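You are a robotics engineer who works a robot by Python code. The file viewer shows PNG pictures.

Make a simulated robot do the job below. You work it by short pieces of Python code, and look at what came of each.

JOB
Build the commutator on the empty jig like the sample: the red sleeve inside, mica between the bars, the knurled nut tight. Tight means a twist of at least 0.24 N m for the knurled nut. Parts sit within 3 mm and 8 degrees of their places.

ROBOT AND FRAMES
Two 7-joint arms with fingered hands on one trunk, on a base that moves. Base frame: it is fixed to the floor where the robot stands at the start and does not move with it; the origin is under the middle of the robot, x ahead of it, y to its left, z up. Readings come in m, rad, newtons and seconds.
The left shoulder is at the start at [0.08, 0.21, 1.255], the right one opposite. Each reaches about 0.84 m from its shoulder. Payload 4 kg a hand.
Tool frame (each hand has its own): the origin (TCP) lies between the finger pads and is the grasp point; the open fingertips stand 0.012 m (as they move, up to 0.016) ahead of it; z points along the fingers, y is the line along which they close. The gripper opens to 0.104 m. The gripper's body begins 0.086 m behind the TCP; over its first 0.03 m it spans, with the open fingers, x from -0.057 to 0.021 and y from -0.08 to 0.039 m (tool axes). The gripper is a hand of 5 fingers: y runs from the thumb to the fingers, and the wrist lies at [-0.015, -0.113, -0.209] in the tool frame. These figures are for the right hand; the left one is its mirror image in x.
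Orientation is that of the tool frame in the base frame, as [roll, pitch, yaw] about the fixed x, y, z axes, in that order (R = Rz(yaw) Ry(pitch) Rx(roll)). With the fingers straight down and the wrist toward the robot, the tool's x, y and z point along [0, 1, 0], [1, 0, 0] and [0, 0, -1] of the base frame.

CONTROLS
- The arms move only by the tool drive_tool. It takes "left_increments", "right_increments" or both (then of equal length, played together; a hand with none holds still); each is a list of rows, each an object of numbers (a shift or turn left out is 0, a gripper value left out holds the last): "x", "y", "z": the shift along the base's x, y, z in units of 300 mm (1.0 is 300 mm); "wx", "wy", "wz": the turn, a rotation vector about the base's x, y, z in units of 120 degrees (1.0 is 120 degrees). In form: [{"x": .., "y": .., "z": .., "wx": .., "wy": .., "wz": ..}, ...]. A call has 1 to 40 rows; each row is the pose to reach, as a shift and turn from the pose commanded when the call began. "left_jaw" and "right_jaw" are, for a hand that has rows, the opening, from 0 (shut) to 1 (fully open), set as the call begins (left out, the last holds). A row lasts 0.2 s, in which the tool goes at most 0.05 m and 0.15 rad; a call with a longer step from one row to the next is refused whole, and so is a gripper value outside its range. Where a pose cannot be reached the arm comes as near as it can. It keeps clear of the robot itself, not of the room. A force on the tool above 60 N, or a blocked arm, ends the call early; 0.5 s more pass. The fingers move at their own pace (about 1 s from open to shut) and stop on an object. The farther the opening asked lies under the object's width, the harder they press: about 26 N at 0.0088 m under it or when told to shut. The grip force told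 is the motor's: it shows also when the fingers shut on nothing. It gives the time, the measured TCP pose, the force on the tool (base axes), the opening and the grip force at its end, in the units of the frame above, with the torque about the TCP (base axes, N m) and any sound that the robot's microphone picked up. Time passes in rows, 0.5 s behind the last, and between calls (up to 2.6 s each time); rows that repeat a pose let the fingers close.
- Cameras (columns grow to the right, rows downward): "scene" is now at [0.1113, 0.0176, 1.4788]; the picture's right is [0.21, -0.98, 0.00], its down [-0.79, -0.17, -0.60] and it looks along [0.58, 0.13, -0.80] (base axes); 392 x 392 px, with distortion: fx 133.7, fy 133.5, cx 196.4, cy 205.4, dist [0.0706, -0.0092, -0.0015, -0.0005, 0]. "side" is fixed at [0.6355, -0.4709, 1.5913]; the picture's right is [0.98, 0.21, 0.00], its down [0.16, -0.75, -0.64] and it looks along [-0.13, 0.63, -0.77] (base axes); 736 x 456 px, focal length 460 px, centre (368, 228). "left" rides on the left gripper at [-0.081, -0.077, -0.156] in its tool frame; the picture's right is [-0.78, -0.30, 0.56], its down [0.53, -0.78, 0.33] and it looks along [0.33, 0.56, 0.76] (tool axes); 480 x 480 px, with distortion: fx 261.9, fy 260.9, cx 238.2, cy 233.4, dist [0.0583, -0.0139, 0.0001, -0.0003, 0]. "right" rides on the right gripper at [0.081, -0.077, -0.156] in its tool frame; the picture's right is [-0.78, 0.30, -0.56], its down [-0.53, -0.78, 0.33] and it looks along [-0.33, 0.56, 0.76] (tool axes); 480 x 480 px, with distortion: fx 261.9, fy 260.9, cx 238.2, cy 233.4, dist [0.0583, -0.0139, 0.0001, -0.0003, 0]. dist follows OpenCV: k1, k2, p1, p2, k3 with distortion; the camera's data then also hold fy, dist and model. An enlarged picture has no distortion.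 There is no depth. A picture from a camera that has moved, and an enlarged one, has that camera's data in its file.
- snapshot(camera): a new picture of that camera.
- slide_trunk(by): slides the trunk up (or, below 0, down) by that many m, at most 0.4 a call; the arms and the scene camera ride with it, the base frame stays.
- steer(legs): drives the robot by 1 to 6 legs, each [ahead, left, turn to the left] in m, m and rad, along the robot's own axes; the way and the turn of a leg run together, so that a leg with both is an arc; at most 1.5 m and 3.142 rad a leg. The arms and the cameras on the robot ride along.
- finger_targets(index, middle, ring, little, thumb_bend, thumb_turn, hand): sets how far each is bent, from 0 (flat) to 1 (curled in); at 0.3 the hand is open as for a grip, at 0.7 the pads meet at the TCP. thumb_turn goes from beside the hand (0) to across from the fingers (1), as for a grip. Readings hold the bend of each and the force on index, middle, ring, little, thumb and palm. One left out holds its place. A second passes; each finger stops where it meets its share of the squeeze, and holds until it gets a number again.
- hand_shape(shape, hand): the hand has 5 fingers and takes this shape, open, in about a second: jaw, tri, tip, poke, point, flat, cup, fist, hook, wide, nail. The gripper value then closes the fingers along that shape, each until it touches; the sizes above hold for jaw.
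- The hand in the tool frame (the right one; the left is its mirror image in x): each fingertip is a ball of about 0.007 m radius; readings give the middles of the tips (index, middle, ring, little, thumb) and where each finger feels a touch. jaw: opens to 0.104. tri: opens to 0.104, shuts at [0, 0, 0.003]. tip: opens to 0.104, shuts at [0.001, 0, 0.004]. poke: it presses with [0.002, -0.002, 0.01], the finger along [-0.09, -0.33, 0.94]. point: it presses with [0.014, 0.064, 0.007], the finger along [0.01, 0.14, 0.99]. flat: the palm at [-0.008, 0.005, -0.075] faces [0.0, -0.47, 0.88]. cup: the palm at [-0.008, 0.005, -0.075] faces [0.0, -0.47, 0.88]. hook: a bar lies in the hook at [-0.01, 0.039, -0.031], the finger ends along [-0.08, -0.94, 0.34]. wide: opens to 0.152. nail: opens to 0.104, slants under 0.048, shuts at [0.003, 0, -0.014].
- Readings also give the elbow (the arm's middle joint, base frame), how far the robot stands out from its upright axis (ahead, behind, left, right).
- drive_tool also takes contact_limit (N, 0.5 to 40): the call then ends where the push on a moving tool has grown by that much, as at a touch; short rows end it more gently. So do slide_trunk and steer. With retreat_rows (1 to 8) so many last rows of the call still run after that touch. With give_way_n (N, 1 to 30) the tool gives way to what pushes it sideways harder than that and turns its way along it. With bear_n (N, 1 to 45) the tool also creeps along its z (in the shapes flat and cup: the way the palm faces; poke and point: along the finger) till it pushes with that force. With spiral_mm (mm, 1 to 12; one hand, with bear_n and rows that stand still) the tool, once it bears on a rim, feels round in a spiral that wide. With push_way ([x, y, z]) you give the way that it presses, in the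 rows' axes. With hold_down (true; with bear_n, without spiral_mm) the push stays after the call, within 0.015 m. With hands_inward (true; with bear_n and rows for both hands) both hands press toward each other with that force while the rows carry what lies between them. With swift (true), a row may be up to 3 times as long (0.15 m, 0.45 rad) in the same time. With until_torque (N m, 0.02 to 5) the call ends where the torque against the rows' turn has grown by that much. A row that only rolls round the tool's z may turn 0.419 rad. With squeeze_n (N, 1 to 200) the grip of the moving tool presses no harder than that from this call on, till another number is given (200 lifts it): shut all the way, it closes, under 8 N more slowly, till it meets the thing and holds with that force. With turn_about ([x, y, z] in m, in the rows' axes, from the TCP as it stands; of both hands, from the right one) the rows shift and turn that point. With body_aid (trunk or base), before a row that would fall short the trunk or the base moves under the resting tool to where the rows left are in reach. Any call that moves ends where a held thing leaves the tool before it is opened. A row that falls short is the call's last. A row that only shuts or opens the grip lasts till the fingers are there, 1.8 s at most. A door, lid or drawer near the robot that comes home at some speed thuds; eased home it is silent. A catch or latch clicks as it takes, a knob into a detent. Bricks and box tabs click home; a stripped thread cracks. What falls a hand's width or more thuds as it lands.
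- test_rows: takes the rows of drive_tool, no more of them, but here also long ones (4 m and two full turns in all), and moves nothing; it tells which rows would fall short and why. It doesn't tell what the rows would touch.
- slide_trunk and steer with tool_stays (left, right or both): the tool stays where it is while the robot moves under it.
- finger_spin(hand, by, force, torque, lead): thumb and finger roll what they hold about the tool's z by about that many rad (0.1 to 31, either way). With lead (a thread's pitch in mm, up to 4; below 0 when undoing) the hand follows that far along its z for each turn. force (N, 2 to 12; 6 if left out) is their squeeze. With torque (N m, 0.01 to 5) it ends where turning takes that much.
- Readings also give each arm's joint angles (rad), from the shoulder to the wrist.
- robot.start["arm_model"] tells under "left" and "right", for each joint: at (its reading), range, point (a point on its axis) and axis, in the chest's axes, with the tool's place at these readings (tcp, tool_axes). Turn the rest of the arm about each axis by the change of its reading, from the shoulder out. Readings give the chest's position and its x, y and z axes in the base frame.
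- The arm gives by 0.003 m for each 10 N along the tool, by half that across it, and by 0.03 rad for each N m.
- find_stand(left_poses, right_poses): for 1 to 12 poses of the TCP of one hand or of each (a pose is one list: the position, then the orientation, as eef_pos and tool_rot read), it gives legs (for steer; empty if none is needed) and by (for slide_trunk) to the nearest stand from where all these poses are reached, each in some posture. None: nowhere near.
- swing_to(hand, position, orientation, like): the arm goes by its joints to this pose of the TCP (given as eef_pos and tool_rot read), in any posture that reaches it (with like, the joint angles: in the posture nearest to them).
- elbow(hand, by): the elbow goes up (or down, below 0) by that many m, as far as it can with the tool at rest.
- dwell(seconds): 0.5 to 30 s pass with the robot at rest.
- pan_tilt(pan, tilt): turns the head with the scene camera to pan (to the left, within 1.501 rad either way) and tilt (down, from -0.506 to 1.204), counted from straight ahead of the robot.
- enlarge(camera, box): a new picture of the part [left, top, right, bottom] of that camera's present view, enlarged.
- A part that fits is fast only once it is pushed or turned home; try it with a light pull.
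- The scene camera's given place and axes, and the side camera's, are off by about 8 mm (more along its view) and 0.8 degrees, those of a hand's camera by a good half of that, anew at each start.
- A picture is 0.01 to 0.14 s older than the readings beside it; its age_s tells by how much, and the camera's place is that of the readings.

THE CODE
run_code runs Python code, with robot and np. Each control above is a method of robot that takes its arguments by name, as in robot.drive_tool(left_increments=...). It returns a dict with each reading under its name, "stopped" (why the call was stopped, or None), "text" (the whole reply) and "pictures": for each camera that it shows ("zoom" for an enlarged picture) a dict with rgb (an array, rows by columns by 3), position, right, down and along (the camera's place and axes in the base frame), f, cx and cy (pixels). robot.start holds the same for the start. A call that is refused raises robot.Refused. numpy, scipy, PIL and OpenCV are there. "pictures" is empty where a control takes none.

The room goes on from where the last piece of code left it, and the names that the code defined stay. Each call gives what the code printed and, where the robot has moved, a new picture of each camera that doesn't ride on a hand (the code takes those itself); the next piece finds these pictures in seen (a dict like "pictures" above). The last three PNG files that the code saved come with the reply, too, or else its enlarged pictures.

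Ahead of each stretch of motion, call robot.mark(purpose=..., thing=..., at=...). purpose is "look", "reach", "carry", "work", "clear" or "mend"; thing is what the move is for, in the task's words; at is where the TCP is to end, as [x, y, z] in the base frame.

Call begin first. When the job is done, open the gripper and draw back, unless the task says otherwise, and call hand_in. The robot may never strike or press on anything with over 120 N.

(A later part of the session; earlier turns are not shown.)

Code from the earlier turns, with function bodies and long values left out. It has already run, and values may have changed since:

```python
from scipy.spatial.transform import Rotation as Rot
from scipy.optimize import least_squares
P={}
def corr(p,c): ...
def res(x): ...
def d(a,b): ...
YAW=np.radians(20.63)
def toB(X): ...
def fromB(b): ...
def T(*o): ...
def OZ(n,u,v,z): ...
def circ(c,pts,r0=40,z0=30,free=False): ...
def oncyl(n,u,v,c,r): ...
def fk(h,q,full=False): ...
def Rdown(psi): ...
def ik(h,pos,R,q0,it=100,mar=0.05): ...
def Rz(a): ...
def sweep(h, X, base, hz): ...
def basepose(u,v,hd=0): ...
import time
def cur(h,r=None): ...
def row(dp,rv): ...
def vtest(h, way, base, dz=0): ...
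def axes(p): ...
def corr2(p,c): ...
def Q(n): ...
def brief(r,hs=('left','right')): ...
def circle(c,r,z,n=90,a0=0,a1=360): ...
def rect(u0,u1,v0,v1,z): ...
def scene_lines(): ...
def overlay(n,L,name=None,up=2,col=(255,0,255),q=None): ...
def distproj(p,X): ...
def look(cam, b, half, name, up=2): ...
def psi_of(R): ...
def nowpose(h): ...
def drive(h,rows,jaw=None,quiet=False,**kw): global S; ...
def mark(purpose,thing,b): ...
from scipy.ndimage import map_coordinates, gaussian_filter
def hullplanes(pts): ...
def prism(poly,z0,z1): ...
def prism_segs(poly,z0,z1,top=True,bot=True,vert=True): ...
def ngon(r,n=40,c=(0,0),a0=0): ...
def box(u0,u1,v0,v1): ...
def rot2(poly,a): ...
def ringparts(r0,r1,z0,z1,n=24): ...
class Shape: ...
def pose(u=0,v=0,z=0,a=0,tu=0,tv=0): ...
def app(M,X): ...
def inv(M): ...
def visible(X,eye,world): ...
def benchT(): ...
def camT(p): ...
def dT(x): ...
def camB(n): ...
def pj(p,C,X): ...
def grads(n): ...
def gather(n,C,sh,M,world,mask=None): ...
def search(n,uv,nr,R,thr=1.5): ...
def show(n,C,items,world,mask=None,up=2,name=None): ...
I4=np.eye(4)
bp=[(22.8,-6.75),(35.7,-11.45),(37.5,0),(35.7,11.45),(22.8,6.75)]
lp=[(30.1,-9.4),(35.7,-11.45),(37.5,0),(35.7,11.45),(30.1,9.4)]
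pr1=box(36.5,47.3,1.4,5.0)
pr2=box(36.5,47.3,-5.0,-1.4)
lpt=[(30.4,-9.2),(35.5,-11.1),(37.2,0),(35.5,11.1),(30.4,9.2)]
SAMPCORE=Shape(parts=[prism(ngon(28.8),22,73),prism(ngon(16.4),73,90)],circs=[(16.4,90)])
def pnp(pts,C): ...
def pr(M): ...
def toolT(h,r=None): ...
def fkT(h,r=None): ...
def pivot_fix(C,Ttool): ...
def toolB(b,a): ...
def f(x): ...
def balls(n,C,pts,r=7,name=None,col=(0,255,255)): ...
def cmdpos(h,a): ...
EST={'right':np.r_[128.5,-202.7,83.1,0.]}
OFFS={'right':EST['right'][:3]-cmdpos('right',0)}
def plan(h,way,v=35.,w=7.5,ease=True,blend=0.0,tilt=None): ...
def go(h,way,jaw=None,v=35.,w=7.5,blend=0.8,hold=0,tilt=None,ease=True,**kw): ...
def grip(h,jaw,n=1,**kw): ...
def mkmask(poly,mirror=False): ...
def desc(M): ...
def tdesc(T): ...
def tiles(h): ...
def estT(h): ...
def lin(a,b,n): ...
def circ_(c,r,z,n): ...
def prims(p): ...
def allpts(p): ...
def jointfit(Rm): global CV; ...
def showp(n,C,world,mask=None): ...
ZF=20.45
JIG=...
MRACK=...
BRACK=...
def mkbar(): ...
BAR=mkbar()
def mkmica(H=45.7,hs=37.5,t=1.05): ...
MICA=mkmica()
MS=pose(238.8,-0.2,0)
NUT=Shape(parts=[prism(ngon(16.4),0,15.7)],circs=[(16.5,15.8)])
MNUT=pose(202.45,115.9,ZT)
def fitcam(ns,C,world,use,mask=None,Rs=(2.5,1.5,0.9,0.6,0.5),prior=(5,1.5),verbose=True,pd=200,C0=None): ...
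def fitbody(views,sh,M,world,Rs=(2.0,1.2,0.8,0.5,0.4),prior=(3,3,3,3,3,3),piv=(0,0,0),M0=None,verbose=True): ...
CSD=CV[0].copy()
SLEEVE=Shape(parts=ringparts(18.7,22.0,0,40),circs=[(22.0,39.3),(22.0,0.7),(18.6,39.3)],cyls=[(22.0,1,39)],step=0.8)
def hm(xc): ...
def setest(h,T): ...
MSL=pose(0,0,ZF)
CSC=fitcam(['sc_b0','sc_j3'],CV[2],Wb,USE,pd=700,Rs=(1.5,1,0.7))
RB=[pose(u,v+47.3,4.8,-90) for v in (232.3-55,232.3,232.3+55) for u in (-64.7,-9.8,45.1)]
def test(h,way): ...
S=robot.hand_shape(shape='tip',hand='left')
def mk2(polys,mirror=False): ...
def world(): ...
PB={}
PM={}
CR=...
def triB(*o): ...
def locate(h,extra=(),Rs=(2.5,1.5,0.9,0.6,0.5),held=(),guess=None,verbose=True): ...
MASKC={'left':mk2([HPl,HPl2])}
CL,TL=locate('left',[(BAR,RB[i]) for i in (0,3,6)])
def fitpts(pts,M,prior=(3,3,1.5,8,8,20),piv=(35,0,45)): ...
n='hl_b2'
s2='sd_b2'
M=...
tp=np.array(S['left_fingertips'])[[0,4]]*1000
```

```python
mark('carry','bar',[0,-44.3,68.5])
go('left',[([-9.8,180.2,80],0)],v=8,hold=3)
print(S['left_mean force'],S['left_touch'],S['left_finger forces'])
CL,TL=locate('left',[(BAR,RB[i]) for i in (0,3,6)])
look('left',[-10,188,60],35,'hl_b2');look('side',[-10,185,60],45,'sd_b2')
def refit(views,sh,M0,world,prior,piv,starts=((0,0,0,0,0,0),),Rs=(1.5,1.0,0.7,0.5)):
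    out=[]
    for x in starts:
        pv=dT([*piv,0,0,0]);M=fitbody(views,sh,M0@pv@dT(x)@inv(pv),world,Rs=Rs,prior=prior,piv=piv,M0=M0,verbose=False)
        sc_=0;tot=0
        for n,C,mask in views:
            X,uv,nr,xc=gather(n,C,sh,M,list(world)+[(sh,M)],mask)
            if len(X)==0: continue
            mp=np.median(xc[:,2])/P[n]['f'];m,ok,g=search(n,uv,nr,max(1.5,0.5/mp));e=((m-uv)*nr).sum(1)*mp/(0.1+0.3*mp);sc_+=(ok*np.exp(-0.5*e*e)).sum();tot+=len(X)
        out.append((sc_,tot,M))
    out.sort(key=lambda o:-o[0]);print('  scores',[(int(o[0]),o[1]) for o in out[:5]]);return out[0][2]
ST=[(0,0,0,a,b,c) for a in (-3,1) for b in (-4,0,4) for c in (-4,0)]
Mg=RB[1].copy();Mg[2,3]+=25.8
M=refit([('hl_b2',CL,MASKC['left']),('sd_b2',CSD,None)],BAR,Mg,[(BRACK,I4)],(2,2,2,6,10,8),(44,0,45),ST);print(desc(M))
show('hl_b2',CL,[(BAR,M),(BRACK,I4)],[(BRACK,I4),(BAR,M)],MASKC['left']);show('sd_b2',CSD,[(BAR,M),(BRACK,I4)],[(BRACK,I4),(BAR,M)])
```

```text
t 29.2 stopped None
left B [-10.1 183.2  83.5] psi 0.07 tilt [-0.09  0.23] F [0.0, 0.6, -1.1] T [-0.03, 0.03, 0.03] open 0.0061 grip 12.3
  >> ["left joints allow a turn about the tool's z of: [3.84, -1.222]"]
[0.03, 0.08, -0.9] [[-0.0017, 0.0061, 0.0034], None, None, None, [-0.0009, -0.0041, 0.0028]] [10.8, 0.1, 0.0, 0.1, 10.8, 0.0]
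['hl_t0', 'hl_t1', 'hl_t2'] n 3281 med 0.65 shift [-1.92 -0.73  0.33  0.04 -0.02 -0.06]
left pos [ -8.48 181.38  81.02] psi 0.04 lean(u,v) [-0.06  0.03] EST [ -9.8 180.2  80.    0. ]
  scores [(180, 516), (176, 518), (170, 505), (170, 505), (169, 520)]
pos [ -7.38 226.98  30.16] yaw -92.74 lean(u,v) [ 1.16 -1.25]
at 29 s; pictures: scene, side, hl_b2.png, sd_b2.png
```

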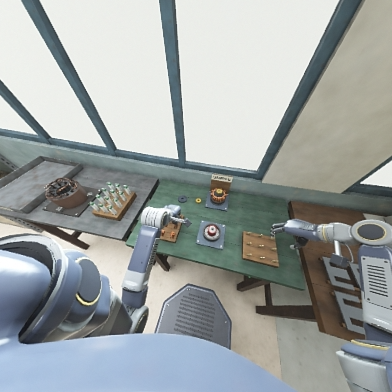

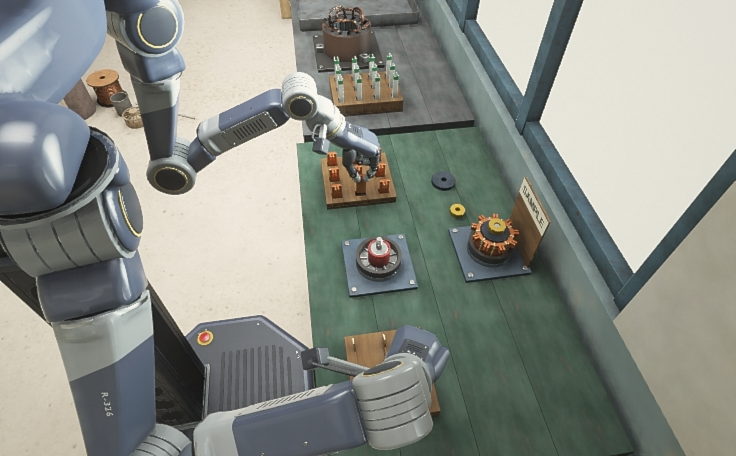

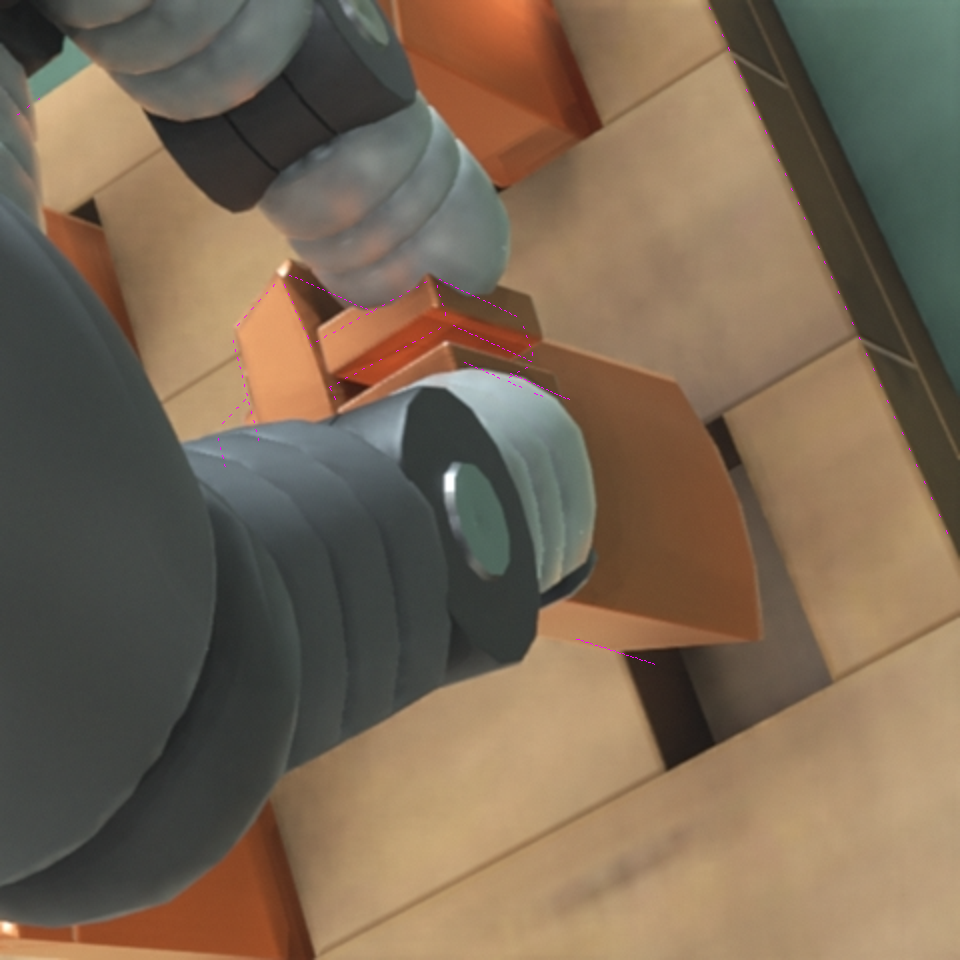

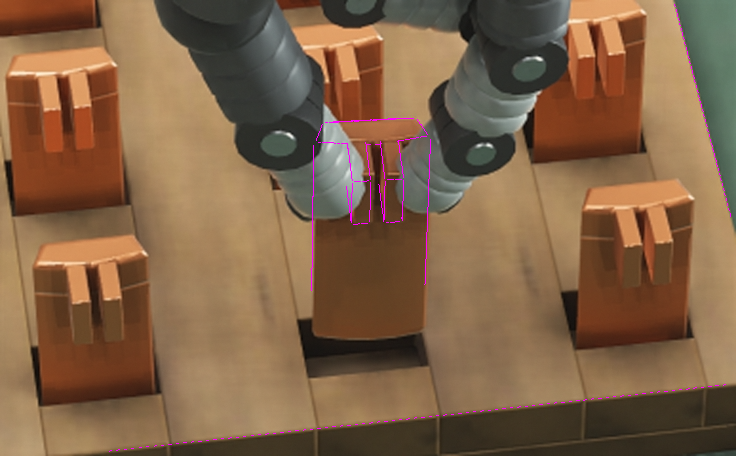

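```python
arc=[(37.5*np.cos(a),37.5*np.sin(a)) for a in np.radians(np.linspace(-17.8,17.8,5))]
bpa=[bp[0]]+arc+[bp[4]]
def mkbar():
    bs=[([*bp[i],0],[*bp[i],41.5]) for i in (0,4)]+[([*bp[i],0],[*bp[i],49]) for i in (1,3)]+[([*bp[0],41.8],[*bp[4],41.8]),([*bp[0],41.8],[*lp[0],41.8]),([*bp[4],41.8],[*lp[4],41.8])]
    bs+=prism_segs(bpa,0.1,1,top=False,vert=False)
    bs+=prism_segs(lpt,42,49.3,bot=False,vert=False)+[([*lp[i],42],[*lp[i],48.5]) for i in (0,4)]
    for pr_ in (pr1,pr2): bs+=[s for s in prism_segs(pr_,38,49.8) if max(s[0][0],s[1][0])>40]
    return Shape(parts=[prism(bpa,0,41.8),prism(lp,41,49.2),prism(pr1,38,49.8),prism(pr2,38,49.8)],segs=bs,step=0.7)
BAR=mkbar()
SAMP=[(JIG,MS)]+[(BAR,MS@pose(0,0,ZF,30+40*k)) for k in range(9)]+[(MICA,MS@pose(0,0,24.5,10+40*k)) for k in range(9)]+[(SAMPCORE,MS)]
BASEW=[(JIG,I4),(MRACK,I4),(BRACK,I4),(NUT,MNUT)]+SAMP
M=fitpts([(n,CL,290,260,[35.6,11.3,49.3]),(n,CL,436,308,[47.3,1.4,49.8]),(n,CL,447,342,[47.3,-1.4,49.8]),(n,CL,541,340,[47.3,1.4,38]),(n,CL,675,380,[35.7,11.45,0]),(n,CL,762,639,[35.7,-11.45,0]),(s2,CSD,314,333,[35.7,-11.45,0]),(s2,CSD,425,330,[35.7,11.45,0]),(s2,CSD,371,222,[47.3,-1.4,38])],Mg,piv=(44,0,45))
M=fitbody([('hl_b2',CL,MASKC['left']),('sd_b2',CSD,None)],BAR,M,[(BRACK,I4)],Rs=(0.8,0.6,0.5),prior=(3,3,2,5,15,10),piv=(44,0,45),M0=Mg);print(desc(M))
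show('hl_b2',CL,[(BAR,M),(BRACK,I4)],[(BRACK,I4),(BAR,M)],MASKC['left']);show('sd_b2',CSD,[(BAR,M),(BRACK,I4)],[(BRACK,I4),(BAR,M)])
print(app(inv(M)@TL,np.array([S['left_touch'][0],S['left_touch'][4]])*1000))
```

```text
pts [ 0.08  1.21  0.05 -1.73 -5.64 -4.42] [-0.41 -0.13  0.15 -0.11  0.11  0.11  0.14 -0.03  0.12  0.03 -0.01  0.35 -0.1   0.19  0.4  -0.11 -0.04 -0.14]
 body n [213, 244] med 1.06 change [-0.4   1.55 -0.48 -2.16 -6.48 -2.91]
pos [ -8.62 219.49  26.91] yaw -91.97 lean(u,v) [2.28 6.33]
[[44.9924  5.9502 46.2212]
 [44.6179 -4.2884 46.4874]]
at 29 s; pictures: hl_b2.png, sd_b2.png
```

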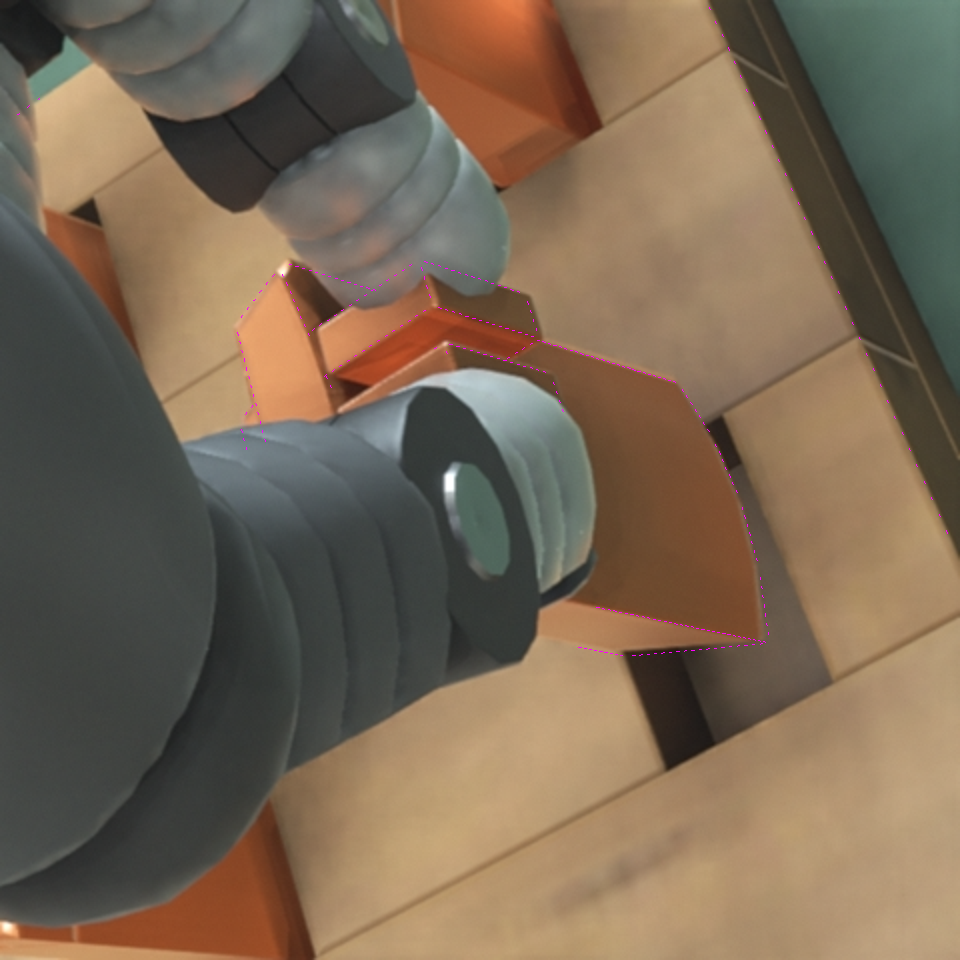

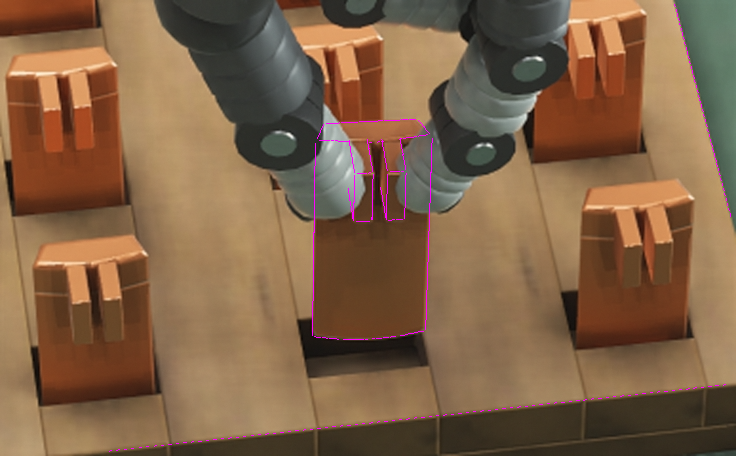

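```python
S=robot.dwell(seconds=2.0);brief(S,('left',));print(S['left_finger forces'],S['left_touch'])
look('left',[-10,188,60],35,'hl_b2');look('side',[-10,185,60],45,'sd_b2')
M2=refit([('hl_b2',CL,MASKC['left']),('sd_b2',CSD,None)],BAR,M,[(BRACK,I4)],(2,2,2,6,15,8),(44,0,45),[(0,0,0,0,b,0) for b in (0,-3,-6,-9,-12)]);print(desc(M2))
show('hl_b2',CL,[(BAR,M2),(BRACK,I4)],[(BRACK,I4),(BAR,M2)],MASKC['left']);show('sd_b2',CSD,[(BAR,M2),(BRACK,I4)],[(BRACK,I4),(BAR,M2)])
```

```text
t 31.2 stopped None
left B [-10.1 183.3  83.4] psi 0.07 tilt [-0.09  0.23] F [-0.2, 0.2, -1.7] T [0.0, 0.0, 0.0] open 0.0061 grip 12.1
[10.8, 0.0, 0.1, 0.0, 10.6, 0.1] [[-0.0014, 0.006, 0.003], None, None, None, [-0.001, -0.0039, 0.0029]]
  scores [(265, 636), (265, 636), (189, 641), (162, 651), (151, 651)]
pos [ -8.64 219.45  26.9 ] yaw -91.96 lean(u,v) [2.27 6.39]
at 31 s; pictures: scene, side, hl_b2.png, sd_b2.png
```

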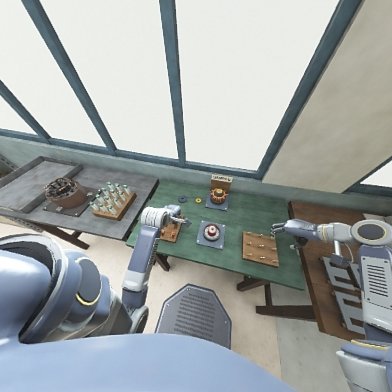

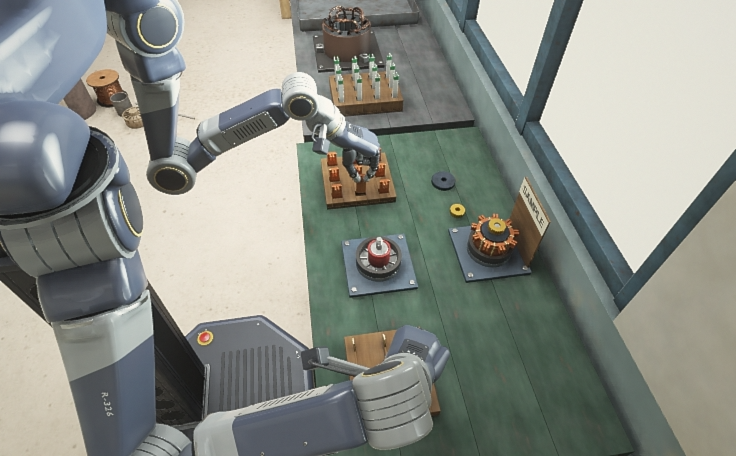

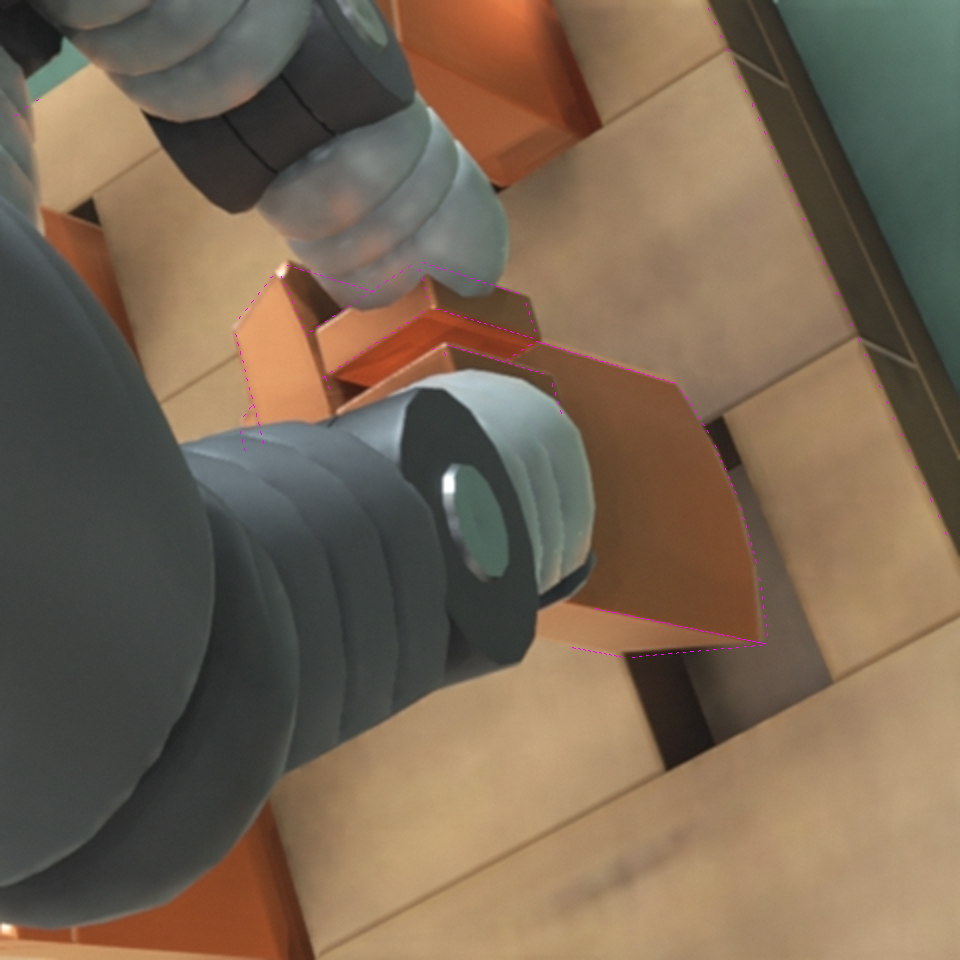

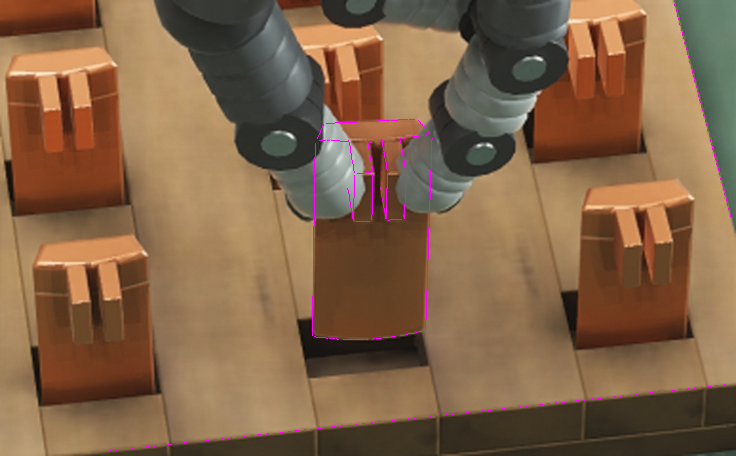

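```python
R0_=Rdown(0)
def toT(k):
    M=np.eye(4);M[:3,:3]=Rz(np.radians(k[3]))@Rot.from_rotvec(np.radians([k[4],k[5],0])).as_matrix()@R0_;M[:3,3]=k[:3];return M
def toK(T,near=0):
    A=T[:3,:3]@R0_.T;z=A[:,2];ax=np.cross([0,0,1],z);s_=np.linalg.norm(ax);sw=ax/s_*np.arcsin(s_) if s_>1e-9 else np.zeros(3)
    Y=Rot.from_rotvec(sw).as_matrix().T@A;a=np.degrees(np.arctan2(Y[1,0],Y[0,0]));a+=360*np.round((near-a)/360)
    t=np.degrees(Rz(np.radians(a)).T@sw);return np.r_[T[:3,3],a,t[:2]]
def K6(k): k=np.array(k,float);return np.r_[k,np.zeros(6-len(k))]
for h in EST: EST[h]=K6(EST[h])
def estT(h): return toT(EST[h])
def plan(h,way,v=35.,w=7.5,ease=True,blend=0.0):
    K=np.array([EST[h]]+[K6(k) for k in way])
    seg=[max(np.linalg.norm(K[i+1,:3]-K[i,:3])/v,np.linalg.norm(K[i+1,3:]-K[i,3:])/w,1e-3) for i in range(len(K)-1)]
    s=np.r_[0,np.cumsum(seg)];L=s[-1];ra=min(1.5,L) if ease else 0
    N=max(1,int(np.ceil(L+ra)));t=np.arange(1,N+1)/N*(L+ra)
    x=np.where(t<ra,t*t/(2*ra),np.where(t>L,L-(L+ra-t)**2/(2*ra),t-ra/2)) if ease else t
    def at(x): return np.stack([np.interp(x,s,K[:,j]) for j in range(6)],1)
    if blend>0:
        wd=np.minimum(blend,np.minimum(x,L-x));pts=np.mean([at(x+wd*k) for k in np.linspace(-1,1,9)],0)
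    else: pts=at(x)
    T0=toT(K[0]);rows=[];B=Rz(YAW)
    for q in pts:
        T=toT(q);rv=Rot.from_matrix(T[:3,:3]@T0[:3,:3].T).as_rotvec()
        if abs(q[3]-K[0,3])>170 and np.sign(rv[2])!=np.sign(q[3]-K[0,3]): nn=np.linalg.norm(rv);rv=rv*(nn-2*np.pi)/nn
        rows.append(row(B@(q[:3]-K[0,:3])/1000,B@rv))
    return rows,pts
def cmdpos(h,k):
    r=robot.test_rows(**{h+'_increments':[dict(x=0)]});ft=np.array(r[h+' fingertips at the last pose, as now bent (base frame)'])
    return (toB(ft)-np.array(S[h+'_fingertips'])*1000@toT(k)[:3,:3].T).mean(0)
def go(h,way,jaw=None,v=35.,w=7.5,blend=0.8,hold=0,ease=True,**kw):
    rows,pts=plan(h,way,v,w,ease,blend);rows+=[rows[-1]]*hold
    risky='contact_limit' in kw or 'bear_n' in kw
    if risky: off=EST[h][:3]-cmdpos(h,EST[h])
    r=drive(h,rows,jaw,**kw)
    if not r['stopped'] and 'bear_n' not in kw: EST[h]=K6(way[-1])
    else:
        if not risky: off=OFFS[h]
        k=K6(way[-1]);p=cmdpos(h,k)+off;i=np.linalg.norm(pts[:,:3]-p,axis=1).argmin();EST[h]=np.r_[cmdpos(h,pts[i])+off,pts[i,3:]];print('  EST now',EST[h].round(2))
    return r
def setest(h,T):
    k=toK(T,EST[h][3]);OFFS[h]=OFFS[h]+k[:3]-EST[h][:3];EST[h]=k
def test(h,way,**kw):
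    rows,_=plan(h,way,**kw);t=robot.test_rows(**{h+'_increments':rows})['text'];return len(rows),t.split('\nleft fingertips')[0].split('\nright fingertips')[0]
def slotpose(ang,dr,z): return pose(0,0,z,ang)@pose(dr,0,0)
setest('left',TL);G=inv(TL)@M2;print(EST['left'])
k=toK(slotpose(-90,3,44)@inv(G),0);print(k)
up=k.copy();up[2]=150
way=[np.r_[EST['left'][:2],125,EST['left'][3:]],[-5,90,152,k[3]/2,k[4]/2,k[5]/2],up,k]
print(test('left',way))
go('left',way,v=28,blend=0.9)
CL,TL=locate('left',held=[(BAR,estT('left')@G)]);Mg=TL@G;print(desc(Mg))
c=app(Mg,[32,0,15])
look('left',c,38,'hl_p');look('side',c,45,'sd_p');look('right',c,48,'hr_p')
Wl=[(JIG,I4),(SLEEVE,MSL)]
for n_,C_,m_ in [('hl_p',CL,MASKC['left']),('sd_p',CSD,None),('hr_p',CR,None)]: show(n_,C_,[(JIG,I4),(SLEEVE,MSL),(BAR,Mg,(0,255,0))],Wl+[(BAR,Mg)],m_)
```

```text
[ -8.478  181.384   81.0225   0.0361  -0.03    -0.0598]
[ -0.3062 -46.9002  93.503    2.1077   6.3737  -2.3355]
(12, 'every row is in reach')
t 34.5 stopped None
left B [ -2.3 -46.1  95.4] psi 2.06 tilt [2.02 6.2 ] F [0.1, 0.1, -1.8] T [0.01, -0.02, 0.01] open 0.0062 grip 11.7
  >> ["left joints allow a turn about the tool's z of: [4.014, -2.443]"]
['hl_t0', 'hl_t1', 'hl_t2'] n 1490 med 0.47 shift [ 0.53  1.56 -0.41  0.04  0.15 -0.08]
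left pos [ -1.9  -46.64  92.94] psi 1.97 lean(u,v) [-2.08 -6.26] EST [ -0.31 -46.9   93.5    2.11   6.37  -2.34]
pos [-1.6  -2.89 43.31] yaw -90.02 lean(u,v) [0.02 0.18]
at 34 s; pictures: scene, side, hl_p.png, sd_p.png, hr_p.png
```

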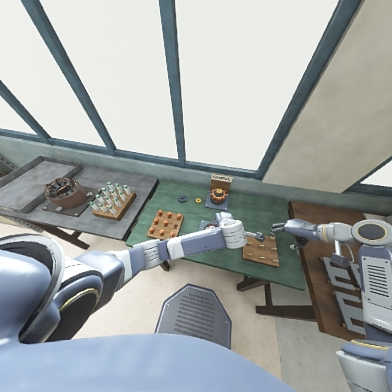

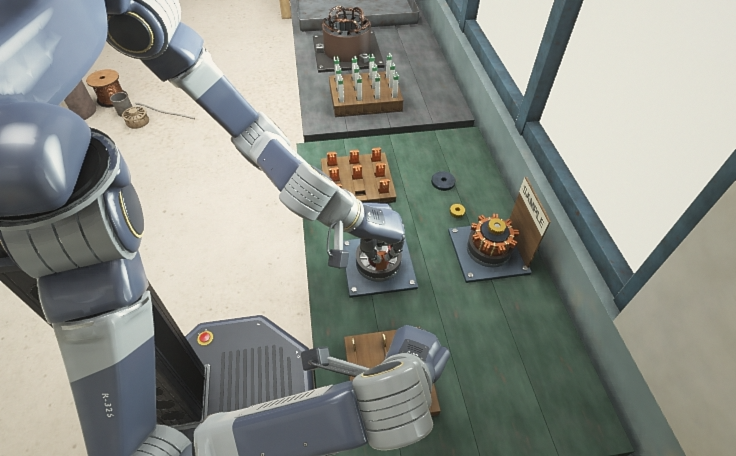

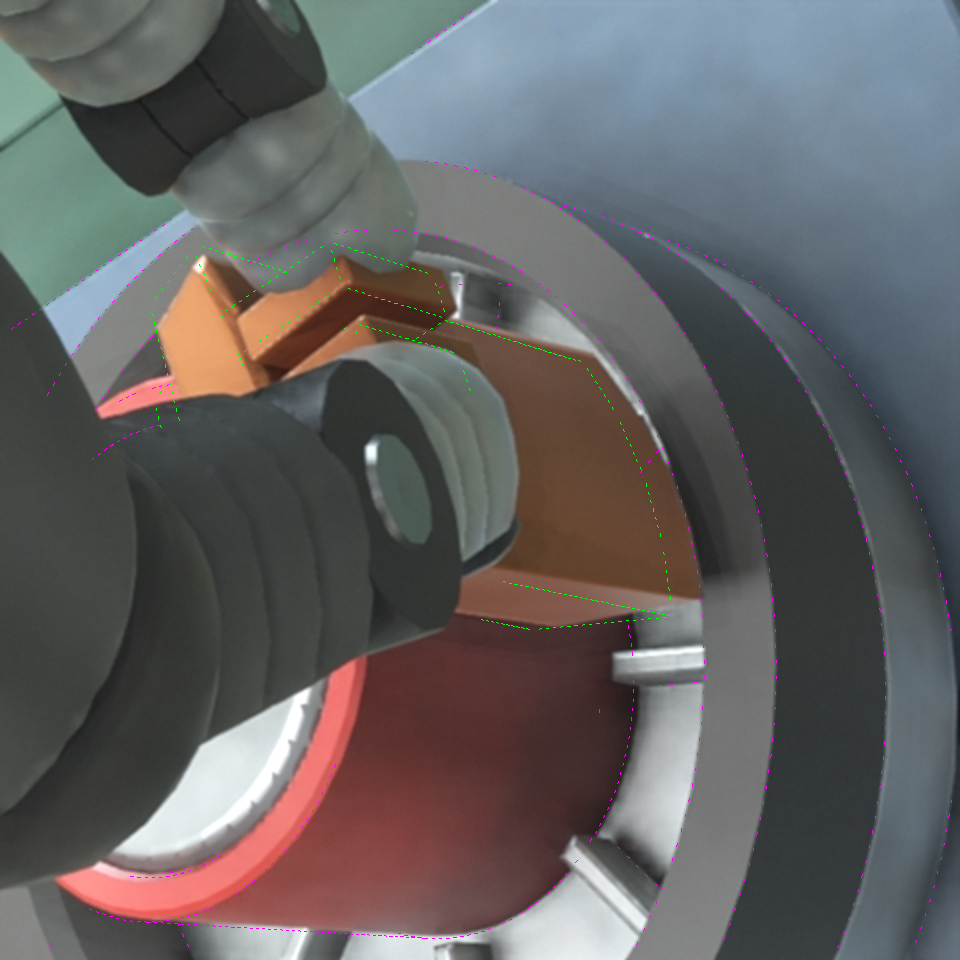

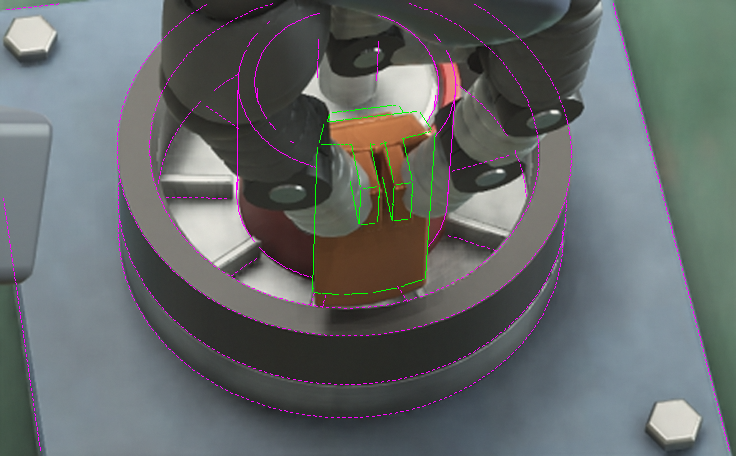

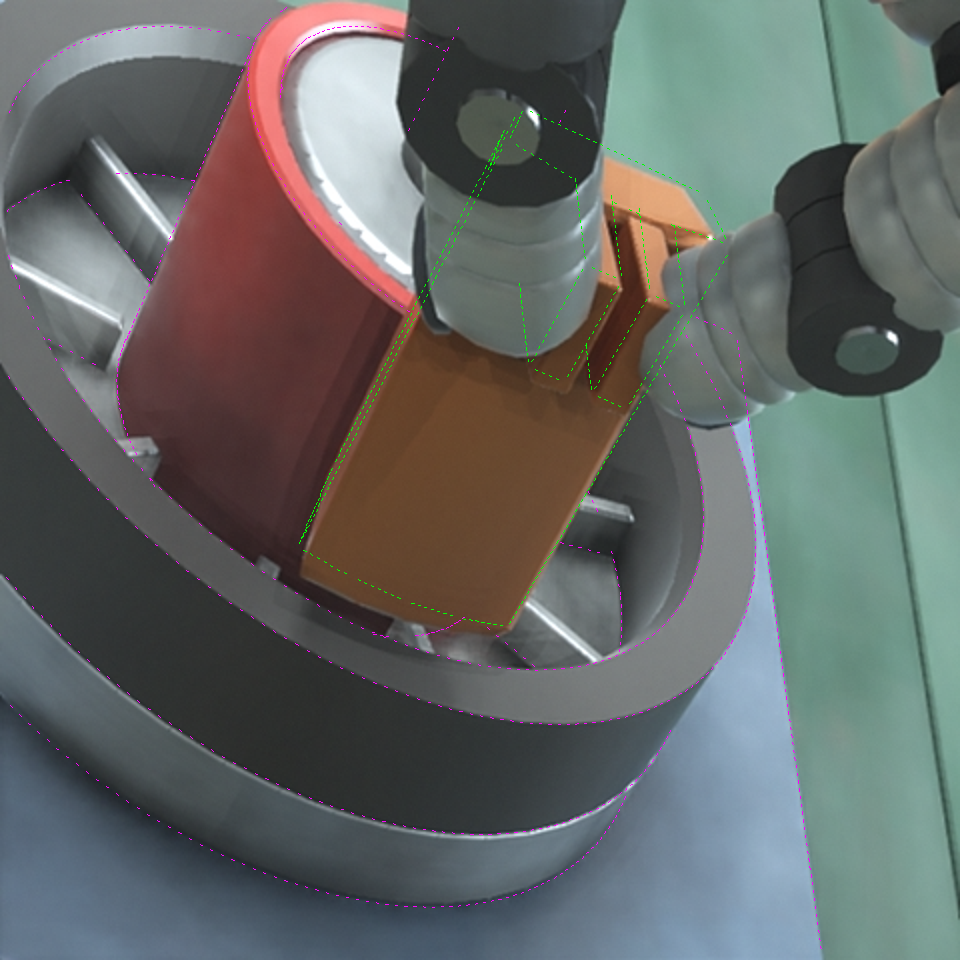

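```python
from scipy.ndimage import distance_transform_edt, maximum_filter
def copper(n):
    im=gaussian_filter(P[n]['rgb'].astype(float),(0.7,0.7,0));R_,G_,B=im[...,0],im[...,1],im[...,2];q=(G_-B)/np.maximum(R_-B,1)
    return ((R_-B)/(R_+G_+B+1)>0.11)&(q>0.13)&(q<0.72)
def micacol(n):
    im=gaussian_filter(P[n]['rgb'].astype(float),(0.7,0.7,0));R_,G_,B=im[...,0],im[...,1],im[...,2];q=(G_-B)/np.maximum(R_-B,1)
    return (((R_-B)/(R_+G_+B+1)>0.035)&(q>0.66)&(q<1.6))|((R_>235)&(G_>235))
def capsule(a,b,r0,r1):
    d=np.array([[x,y,z] for x in(-1,0,1) for y in(-1,0,1) for z in(-1,0,1) if (x,y,z)!=(0,0,0)],float);d/=np.linalg.norm(d,axis=1)[:,None]
    return np.r_[np.array(a)+d*r0*1.05,np.array(b)+d*r1*1.05]
def fingers(h,half):
    s=1 if h=='left' else -1;y=half
    return Shape(parts=[capsule((0,y,3.4),(0,y+9,-12),6.8,8),capsule((0,y+9,-12),(0,y+18,-32),8,9),capsule((0,y+18,-32),(0,y+14,-72),9,11),
      capsule((0,-y,2.7),(0,-y-10,-13),7.2,9.5),capsule((0,-y-10,-13),(0,-y-22,-42),9.5,13),capsule((0,-y-22,-45),(s*5,-45,-95),17,24),
      capsule((s*10,-3,-52),(s*36,-5,-60),11,11),capsule((s*12,22,-52),(s*40,22,-60),12,12),capsule((s*5,5,-90),(s*35,5,-90),22,22),capsule((s*15,-15,-105),(s*15,-113,-209),38,48)])
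def edgedt(n,gate):
    gx,gy=grads(n);Jxx=(gx*gx).mean(2);Jyy=(gy*gy).mean(2);Jxy=(gx*gy).mean(2)
    th=0.5*np.arctan2(2*Jxy,Jxx-Jyy);g=np.sqrt(0.5*(Jxx+Jyy+np.sqrt((Jxx-Jyy)**2+4*Jxy**2)))
    yy,xx=np.mgrid[:g.shape[0],:g.shape[1]];c,s=np.cos(th),np.sin(th)
    e=(g>1.3)&(g>=map_coordinates(g,[yy+s,xx+c],order=1))&(g>=map_coordinates(g,[yy-s,xx-c],order=1))&maximum_filter(gate,5)
    out=[]
    for k in range(12):
        d=np.abs((th-k*np.pi/12+np.pi/2)%np.pi-np.pi/2);m=e&(d<np.radians(17))
        out.append(distance_transform_edt(~m) if m.any() else np.full(g.shape,99.))
    return np.array(out)
rng=np.random.default_rng(0)
def track(views,sh,M0,world,sig,piv,gate,iters=6,N=1200,verbose=True):
    sig=np.array(sig,float);pv=np.array(piv,float);D=[]
    for n,C,mask in views:
        X,uv,nr,xc=gather(n,C,sh,M0,list(world)+[(sh,M0)],mask)
        if len(X)<10: continue
        mp=np.median(xc[:,2])/P[n]['f'];ob=np.round(np.arctan2(nr[:,1],nr[:,0])/(np.pi/12)).astype(int)%12
        st=max(1,len(X)//160);D.append((n,inv(C)@M0,X[::st]-pv,ob[::st],mp,edgedt(n,gate(n))))
    def cost(xs,tau):
        Rm=Rot.from_rotvec(np.radians(xs[:,3:])).as_matrix();c=0.5*((xs/sig)**2).sum(1)*1.5
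        for n,A,X,ob,mp,dt in D:
            Y=np.einsum('nij,kj->nki',Rm,X)+(pv+xs[:,:3])[:,None,:];Y=Y@A[:3,:3].T+A[:3,3];p=P[n]
            u=np.clip(p['cx']+p['f']*Y[...,0]/Y[...,2],0,dt.shape[2]-1).astype(int);v=np.clip(p['cy']+p['f']*Y[...,1]/Y[...,2],0,dt.shape[1]-1).astype(int)
            d=dt[ob[None,:],v,u]*mp;c=c+(1-np.exp(-0.5*(d/(tau+0.4*mp))**2)).sum(1)
        return c
    xs=rng.normal(size=(N*3,6))*sig;xs[0]=0
    for it,(tau,sp) in enumerate([(0.9,0.45),(0.7,0.3),(0.5,0.2),(0.35,0.12),(0.25,0.07),(0.2,0.04),(0.2,0.0)]):
        c=cost(xs,tau);top=xs[np.argsort(c)[:max(6,60>>it)]]
        if sp: xs=np.r_[top,top[rng.integers(len(top),size=N)]+rng.normal(size=(N,6))*sig*sp]
    pT=dT([*piv,0,0,0]);M=M0@pT@dT(top[0])@inv(pT)
    if verbose: print(' track',top[0].round(2),'cost',c.min().round(0),'of',sum(len(d[2]) for d in D))
    return fitbody(views,sh,M,world,Rs=(0.6,0.45,0.4),prior=sig*1.5,piv=piv,M0=M0,verbose=verbose)
def rel(M,ang,ref=(30,0,0)):
    A=inv(pose(0,0,0,ang))@M;z=A[:3,2]
    return 'foot dr,dt,z %s yaw %.2f lean(r,t) %s'%((app(A,ref)-[ref[0],0,0]).round(2),np.degrees(np.arctan2(A[1,0],A[0,0])),np.degrees(z[:2]).round(2))
FL=fingers('left',9.5)
t0=time.time()
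views=[('hl_p',CL,None),('sd_p',CSD,None),('hr_p',CR,None)];Wl=[(JIG,I4),(SLEEVE,MSL),(FL,TL)]
M=track(views,BAR,Mg,Wl,(1,1,1,3,4,4),(44,0,45),copper);print(rel(M,-90),time.time()-t0)
for n_,C_,m_ in views: show(n_,C_,[(BAR,M,(0,255,0))],Wl+[(BAR,M)],m_)
print(S['left_fingertips'],S['left_touch'])
```

```text
track [ 1.27 -0.36  0.01  1.02 -1.25  4.45] cost 232.0 of 819
 body n [223, 224, 282] med 0.8 change [ 0.99 -0.2  -0.2   0.8  -1.61  4.38]
foot dr,dt,z [ 5.16 -2.2  42.83] yaw 4.35 lean(r,t) [-1.75 -0.84] 5.846827983856201
[[-0.0016, 0.0104, 0.0044], [0.0082, -0.0031, -0.0579], [0.0248, -0.0053, -0.067], [0.0375, -0.0057, -0.0706], [-0.0021, -0.0101, 0.0024]] [[-0.0023, 0.0061, 0.0038], None, None, None, [-0.0019, -0.0037, 0.0032]]
at 34 s; pictures: hl_p.png, sd_p.png, hr_p.png
```

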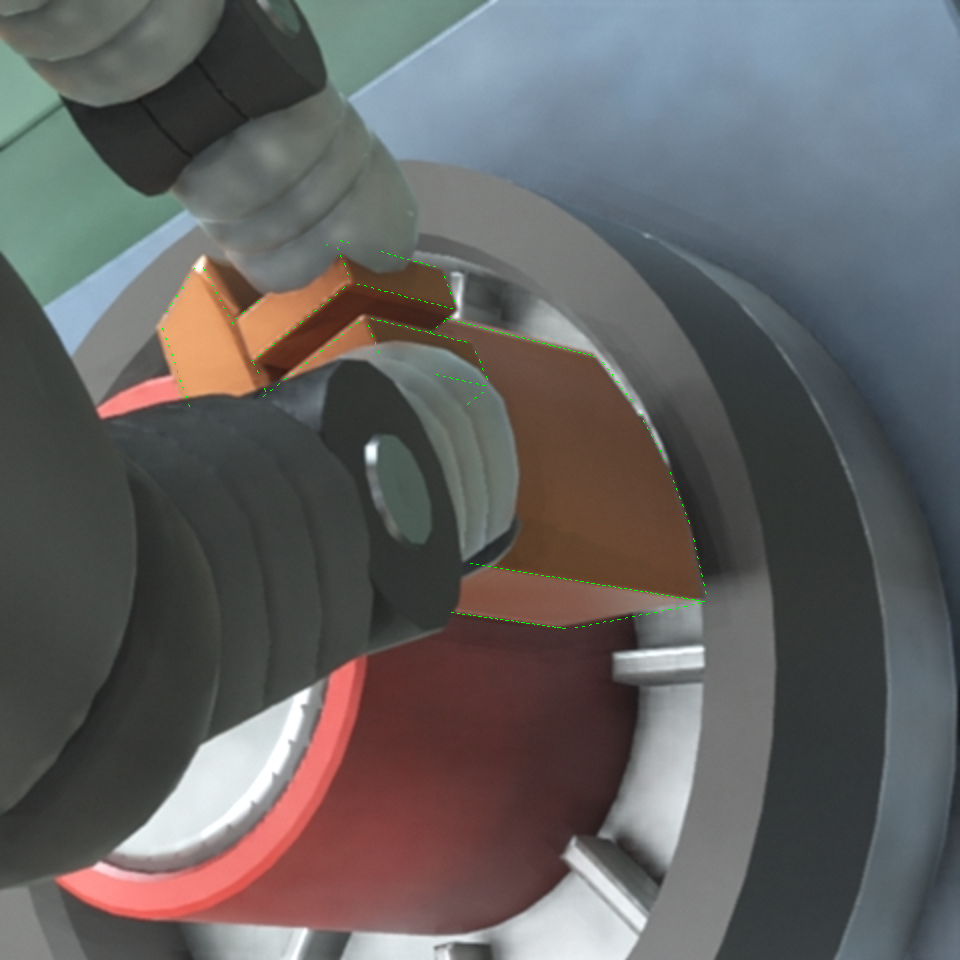

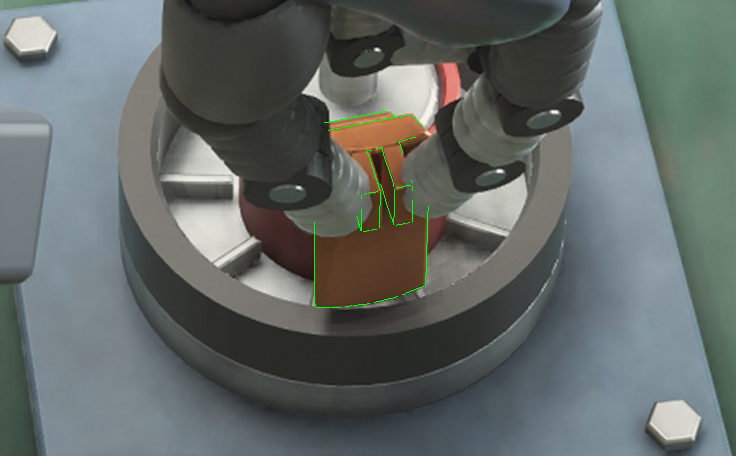

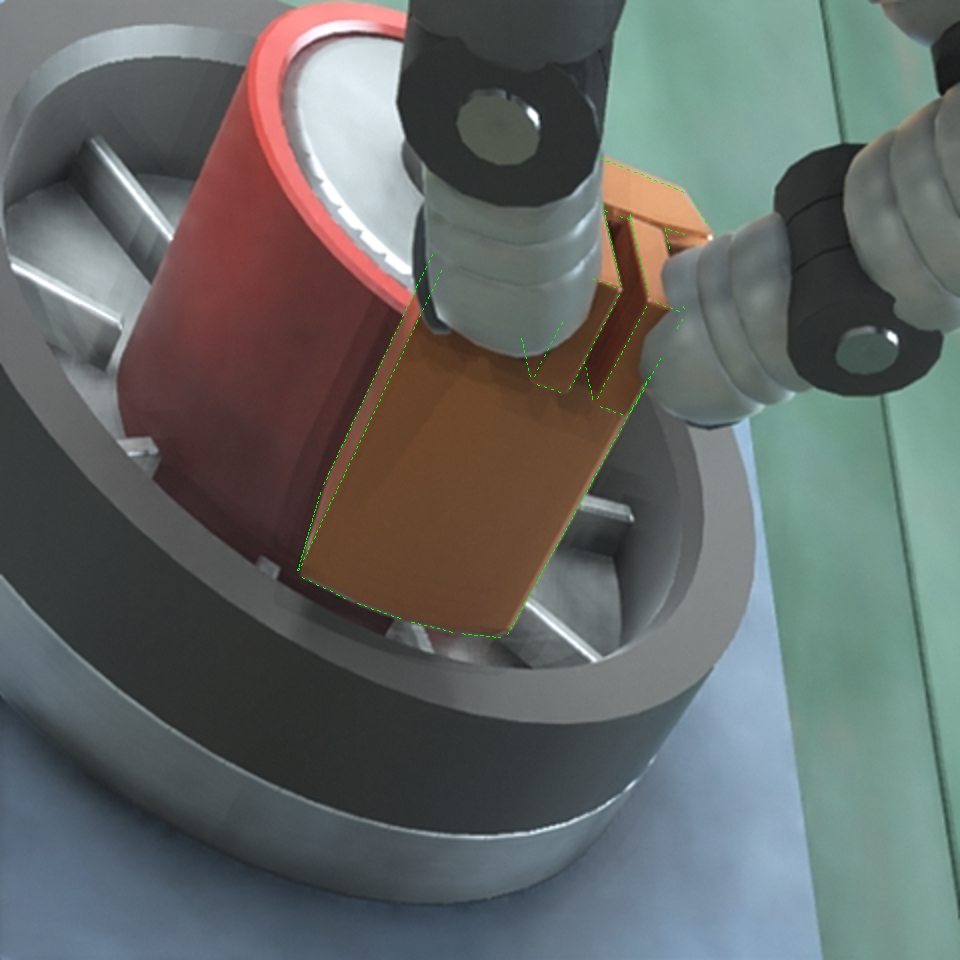

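```python
setest('left',TL);G=inv(TL)@M;a0=EST['left'][3]
kk=lambda dr,z:toK(slotpose(-90,dr,z)@inv(G),a0)
go('left',[kk(0.3,41),kk(0.2,19.7)],v=5,w=2.5,blend=0.3,hold=2,contact_limit=4)
print(S.get('left_mean force'),S['left_finger forces'])
def measure_bar(ang,Mg,TLk,sig=(1,1,1,3,3,3),half=9.5,use=('left','side','right'),held=True,showit=True):
    c=app(Mg,[33,0,25]);views=[]
    if 'left' in use: look('left',c,38,'hl_p');views.append(('hl_p',CL,None))
    if 'side' in use: look('side',c,45,'sd_p');views.append(('sd_p',CSD,None))
    if 'right' in use: look('right',c,48,'hr_p');views.append(('hr_p',CR,None))
    if 'scene' in use: look('scene',c,50,'sc_p');views.append(('sc_p',CSC,None))
    Wl=[(JIG,I4),(SLEEVE,MSL)]+[(BAR,m) for a,m in PB.items() if a!=ang]+[(MICA,m) for m in PM.values()]+([(fingers('left',half),TLk)] if TLk is not None else [])
    M=track(views,BAR,Mg,Wl,sig,(44,0,45),copper);print(rel(M,ang))
    if showit:
        for n_,C_,m_ in views: show(n_,C_,[(BAR,M,(0,255,0))],Wl+[(BAR,M)],m_)
    return M
CL,TL=locate('left',held=[(BAR,estT('left')@G)])
M=measure_bar(-90,TL@G,TL)
```

```text
t 36.6 stopped None
left B [ -0.3 -42.6  72.7] psi -2.26 tilt [1.75 7.88] F [-0.9, 0.2, -1.4] T [-0.02, 0.0, 0.03] open 0.0062 grip 11.8
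  >> ["left joints allow a turn about the tool's z of: [3.84, -0.873]"]
[0.1, -0.31, -0.69] [10.6, 0.0, 0.0, 0.0, 10.7, 0.0]
['hl_t0', 'hl_t1', 'hl_t2'] n 1293 med 0.45 shift [-0.76 -1.05  0.18 -0.12 -0.05 -0.11]
left pos [  1.11 -43.37  70.11] psi -2.29 lean(u,v) [-1.82 -7.9 ] EST [  0.04 -43.24  69.43  -2.35   7.98  -1.53]
 track [ 0.12 -0.25  0.49 -0.44 -0.22 -0.08] cost 245.0 of 637
 body n [155, 162, 168] med 0.8 change [-0.16 -0.2   0.68 -0.62 -1.29  0.2 ]
foot dr,dt,z [ 1.18  0.29 20.75] yaw 0.38 lean(r,t) [-1.29  0.62]
at 37 s; pictures: scene, side, hl_p.png, sd_p.png, hr_p.png
```

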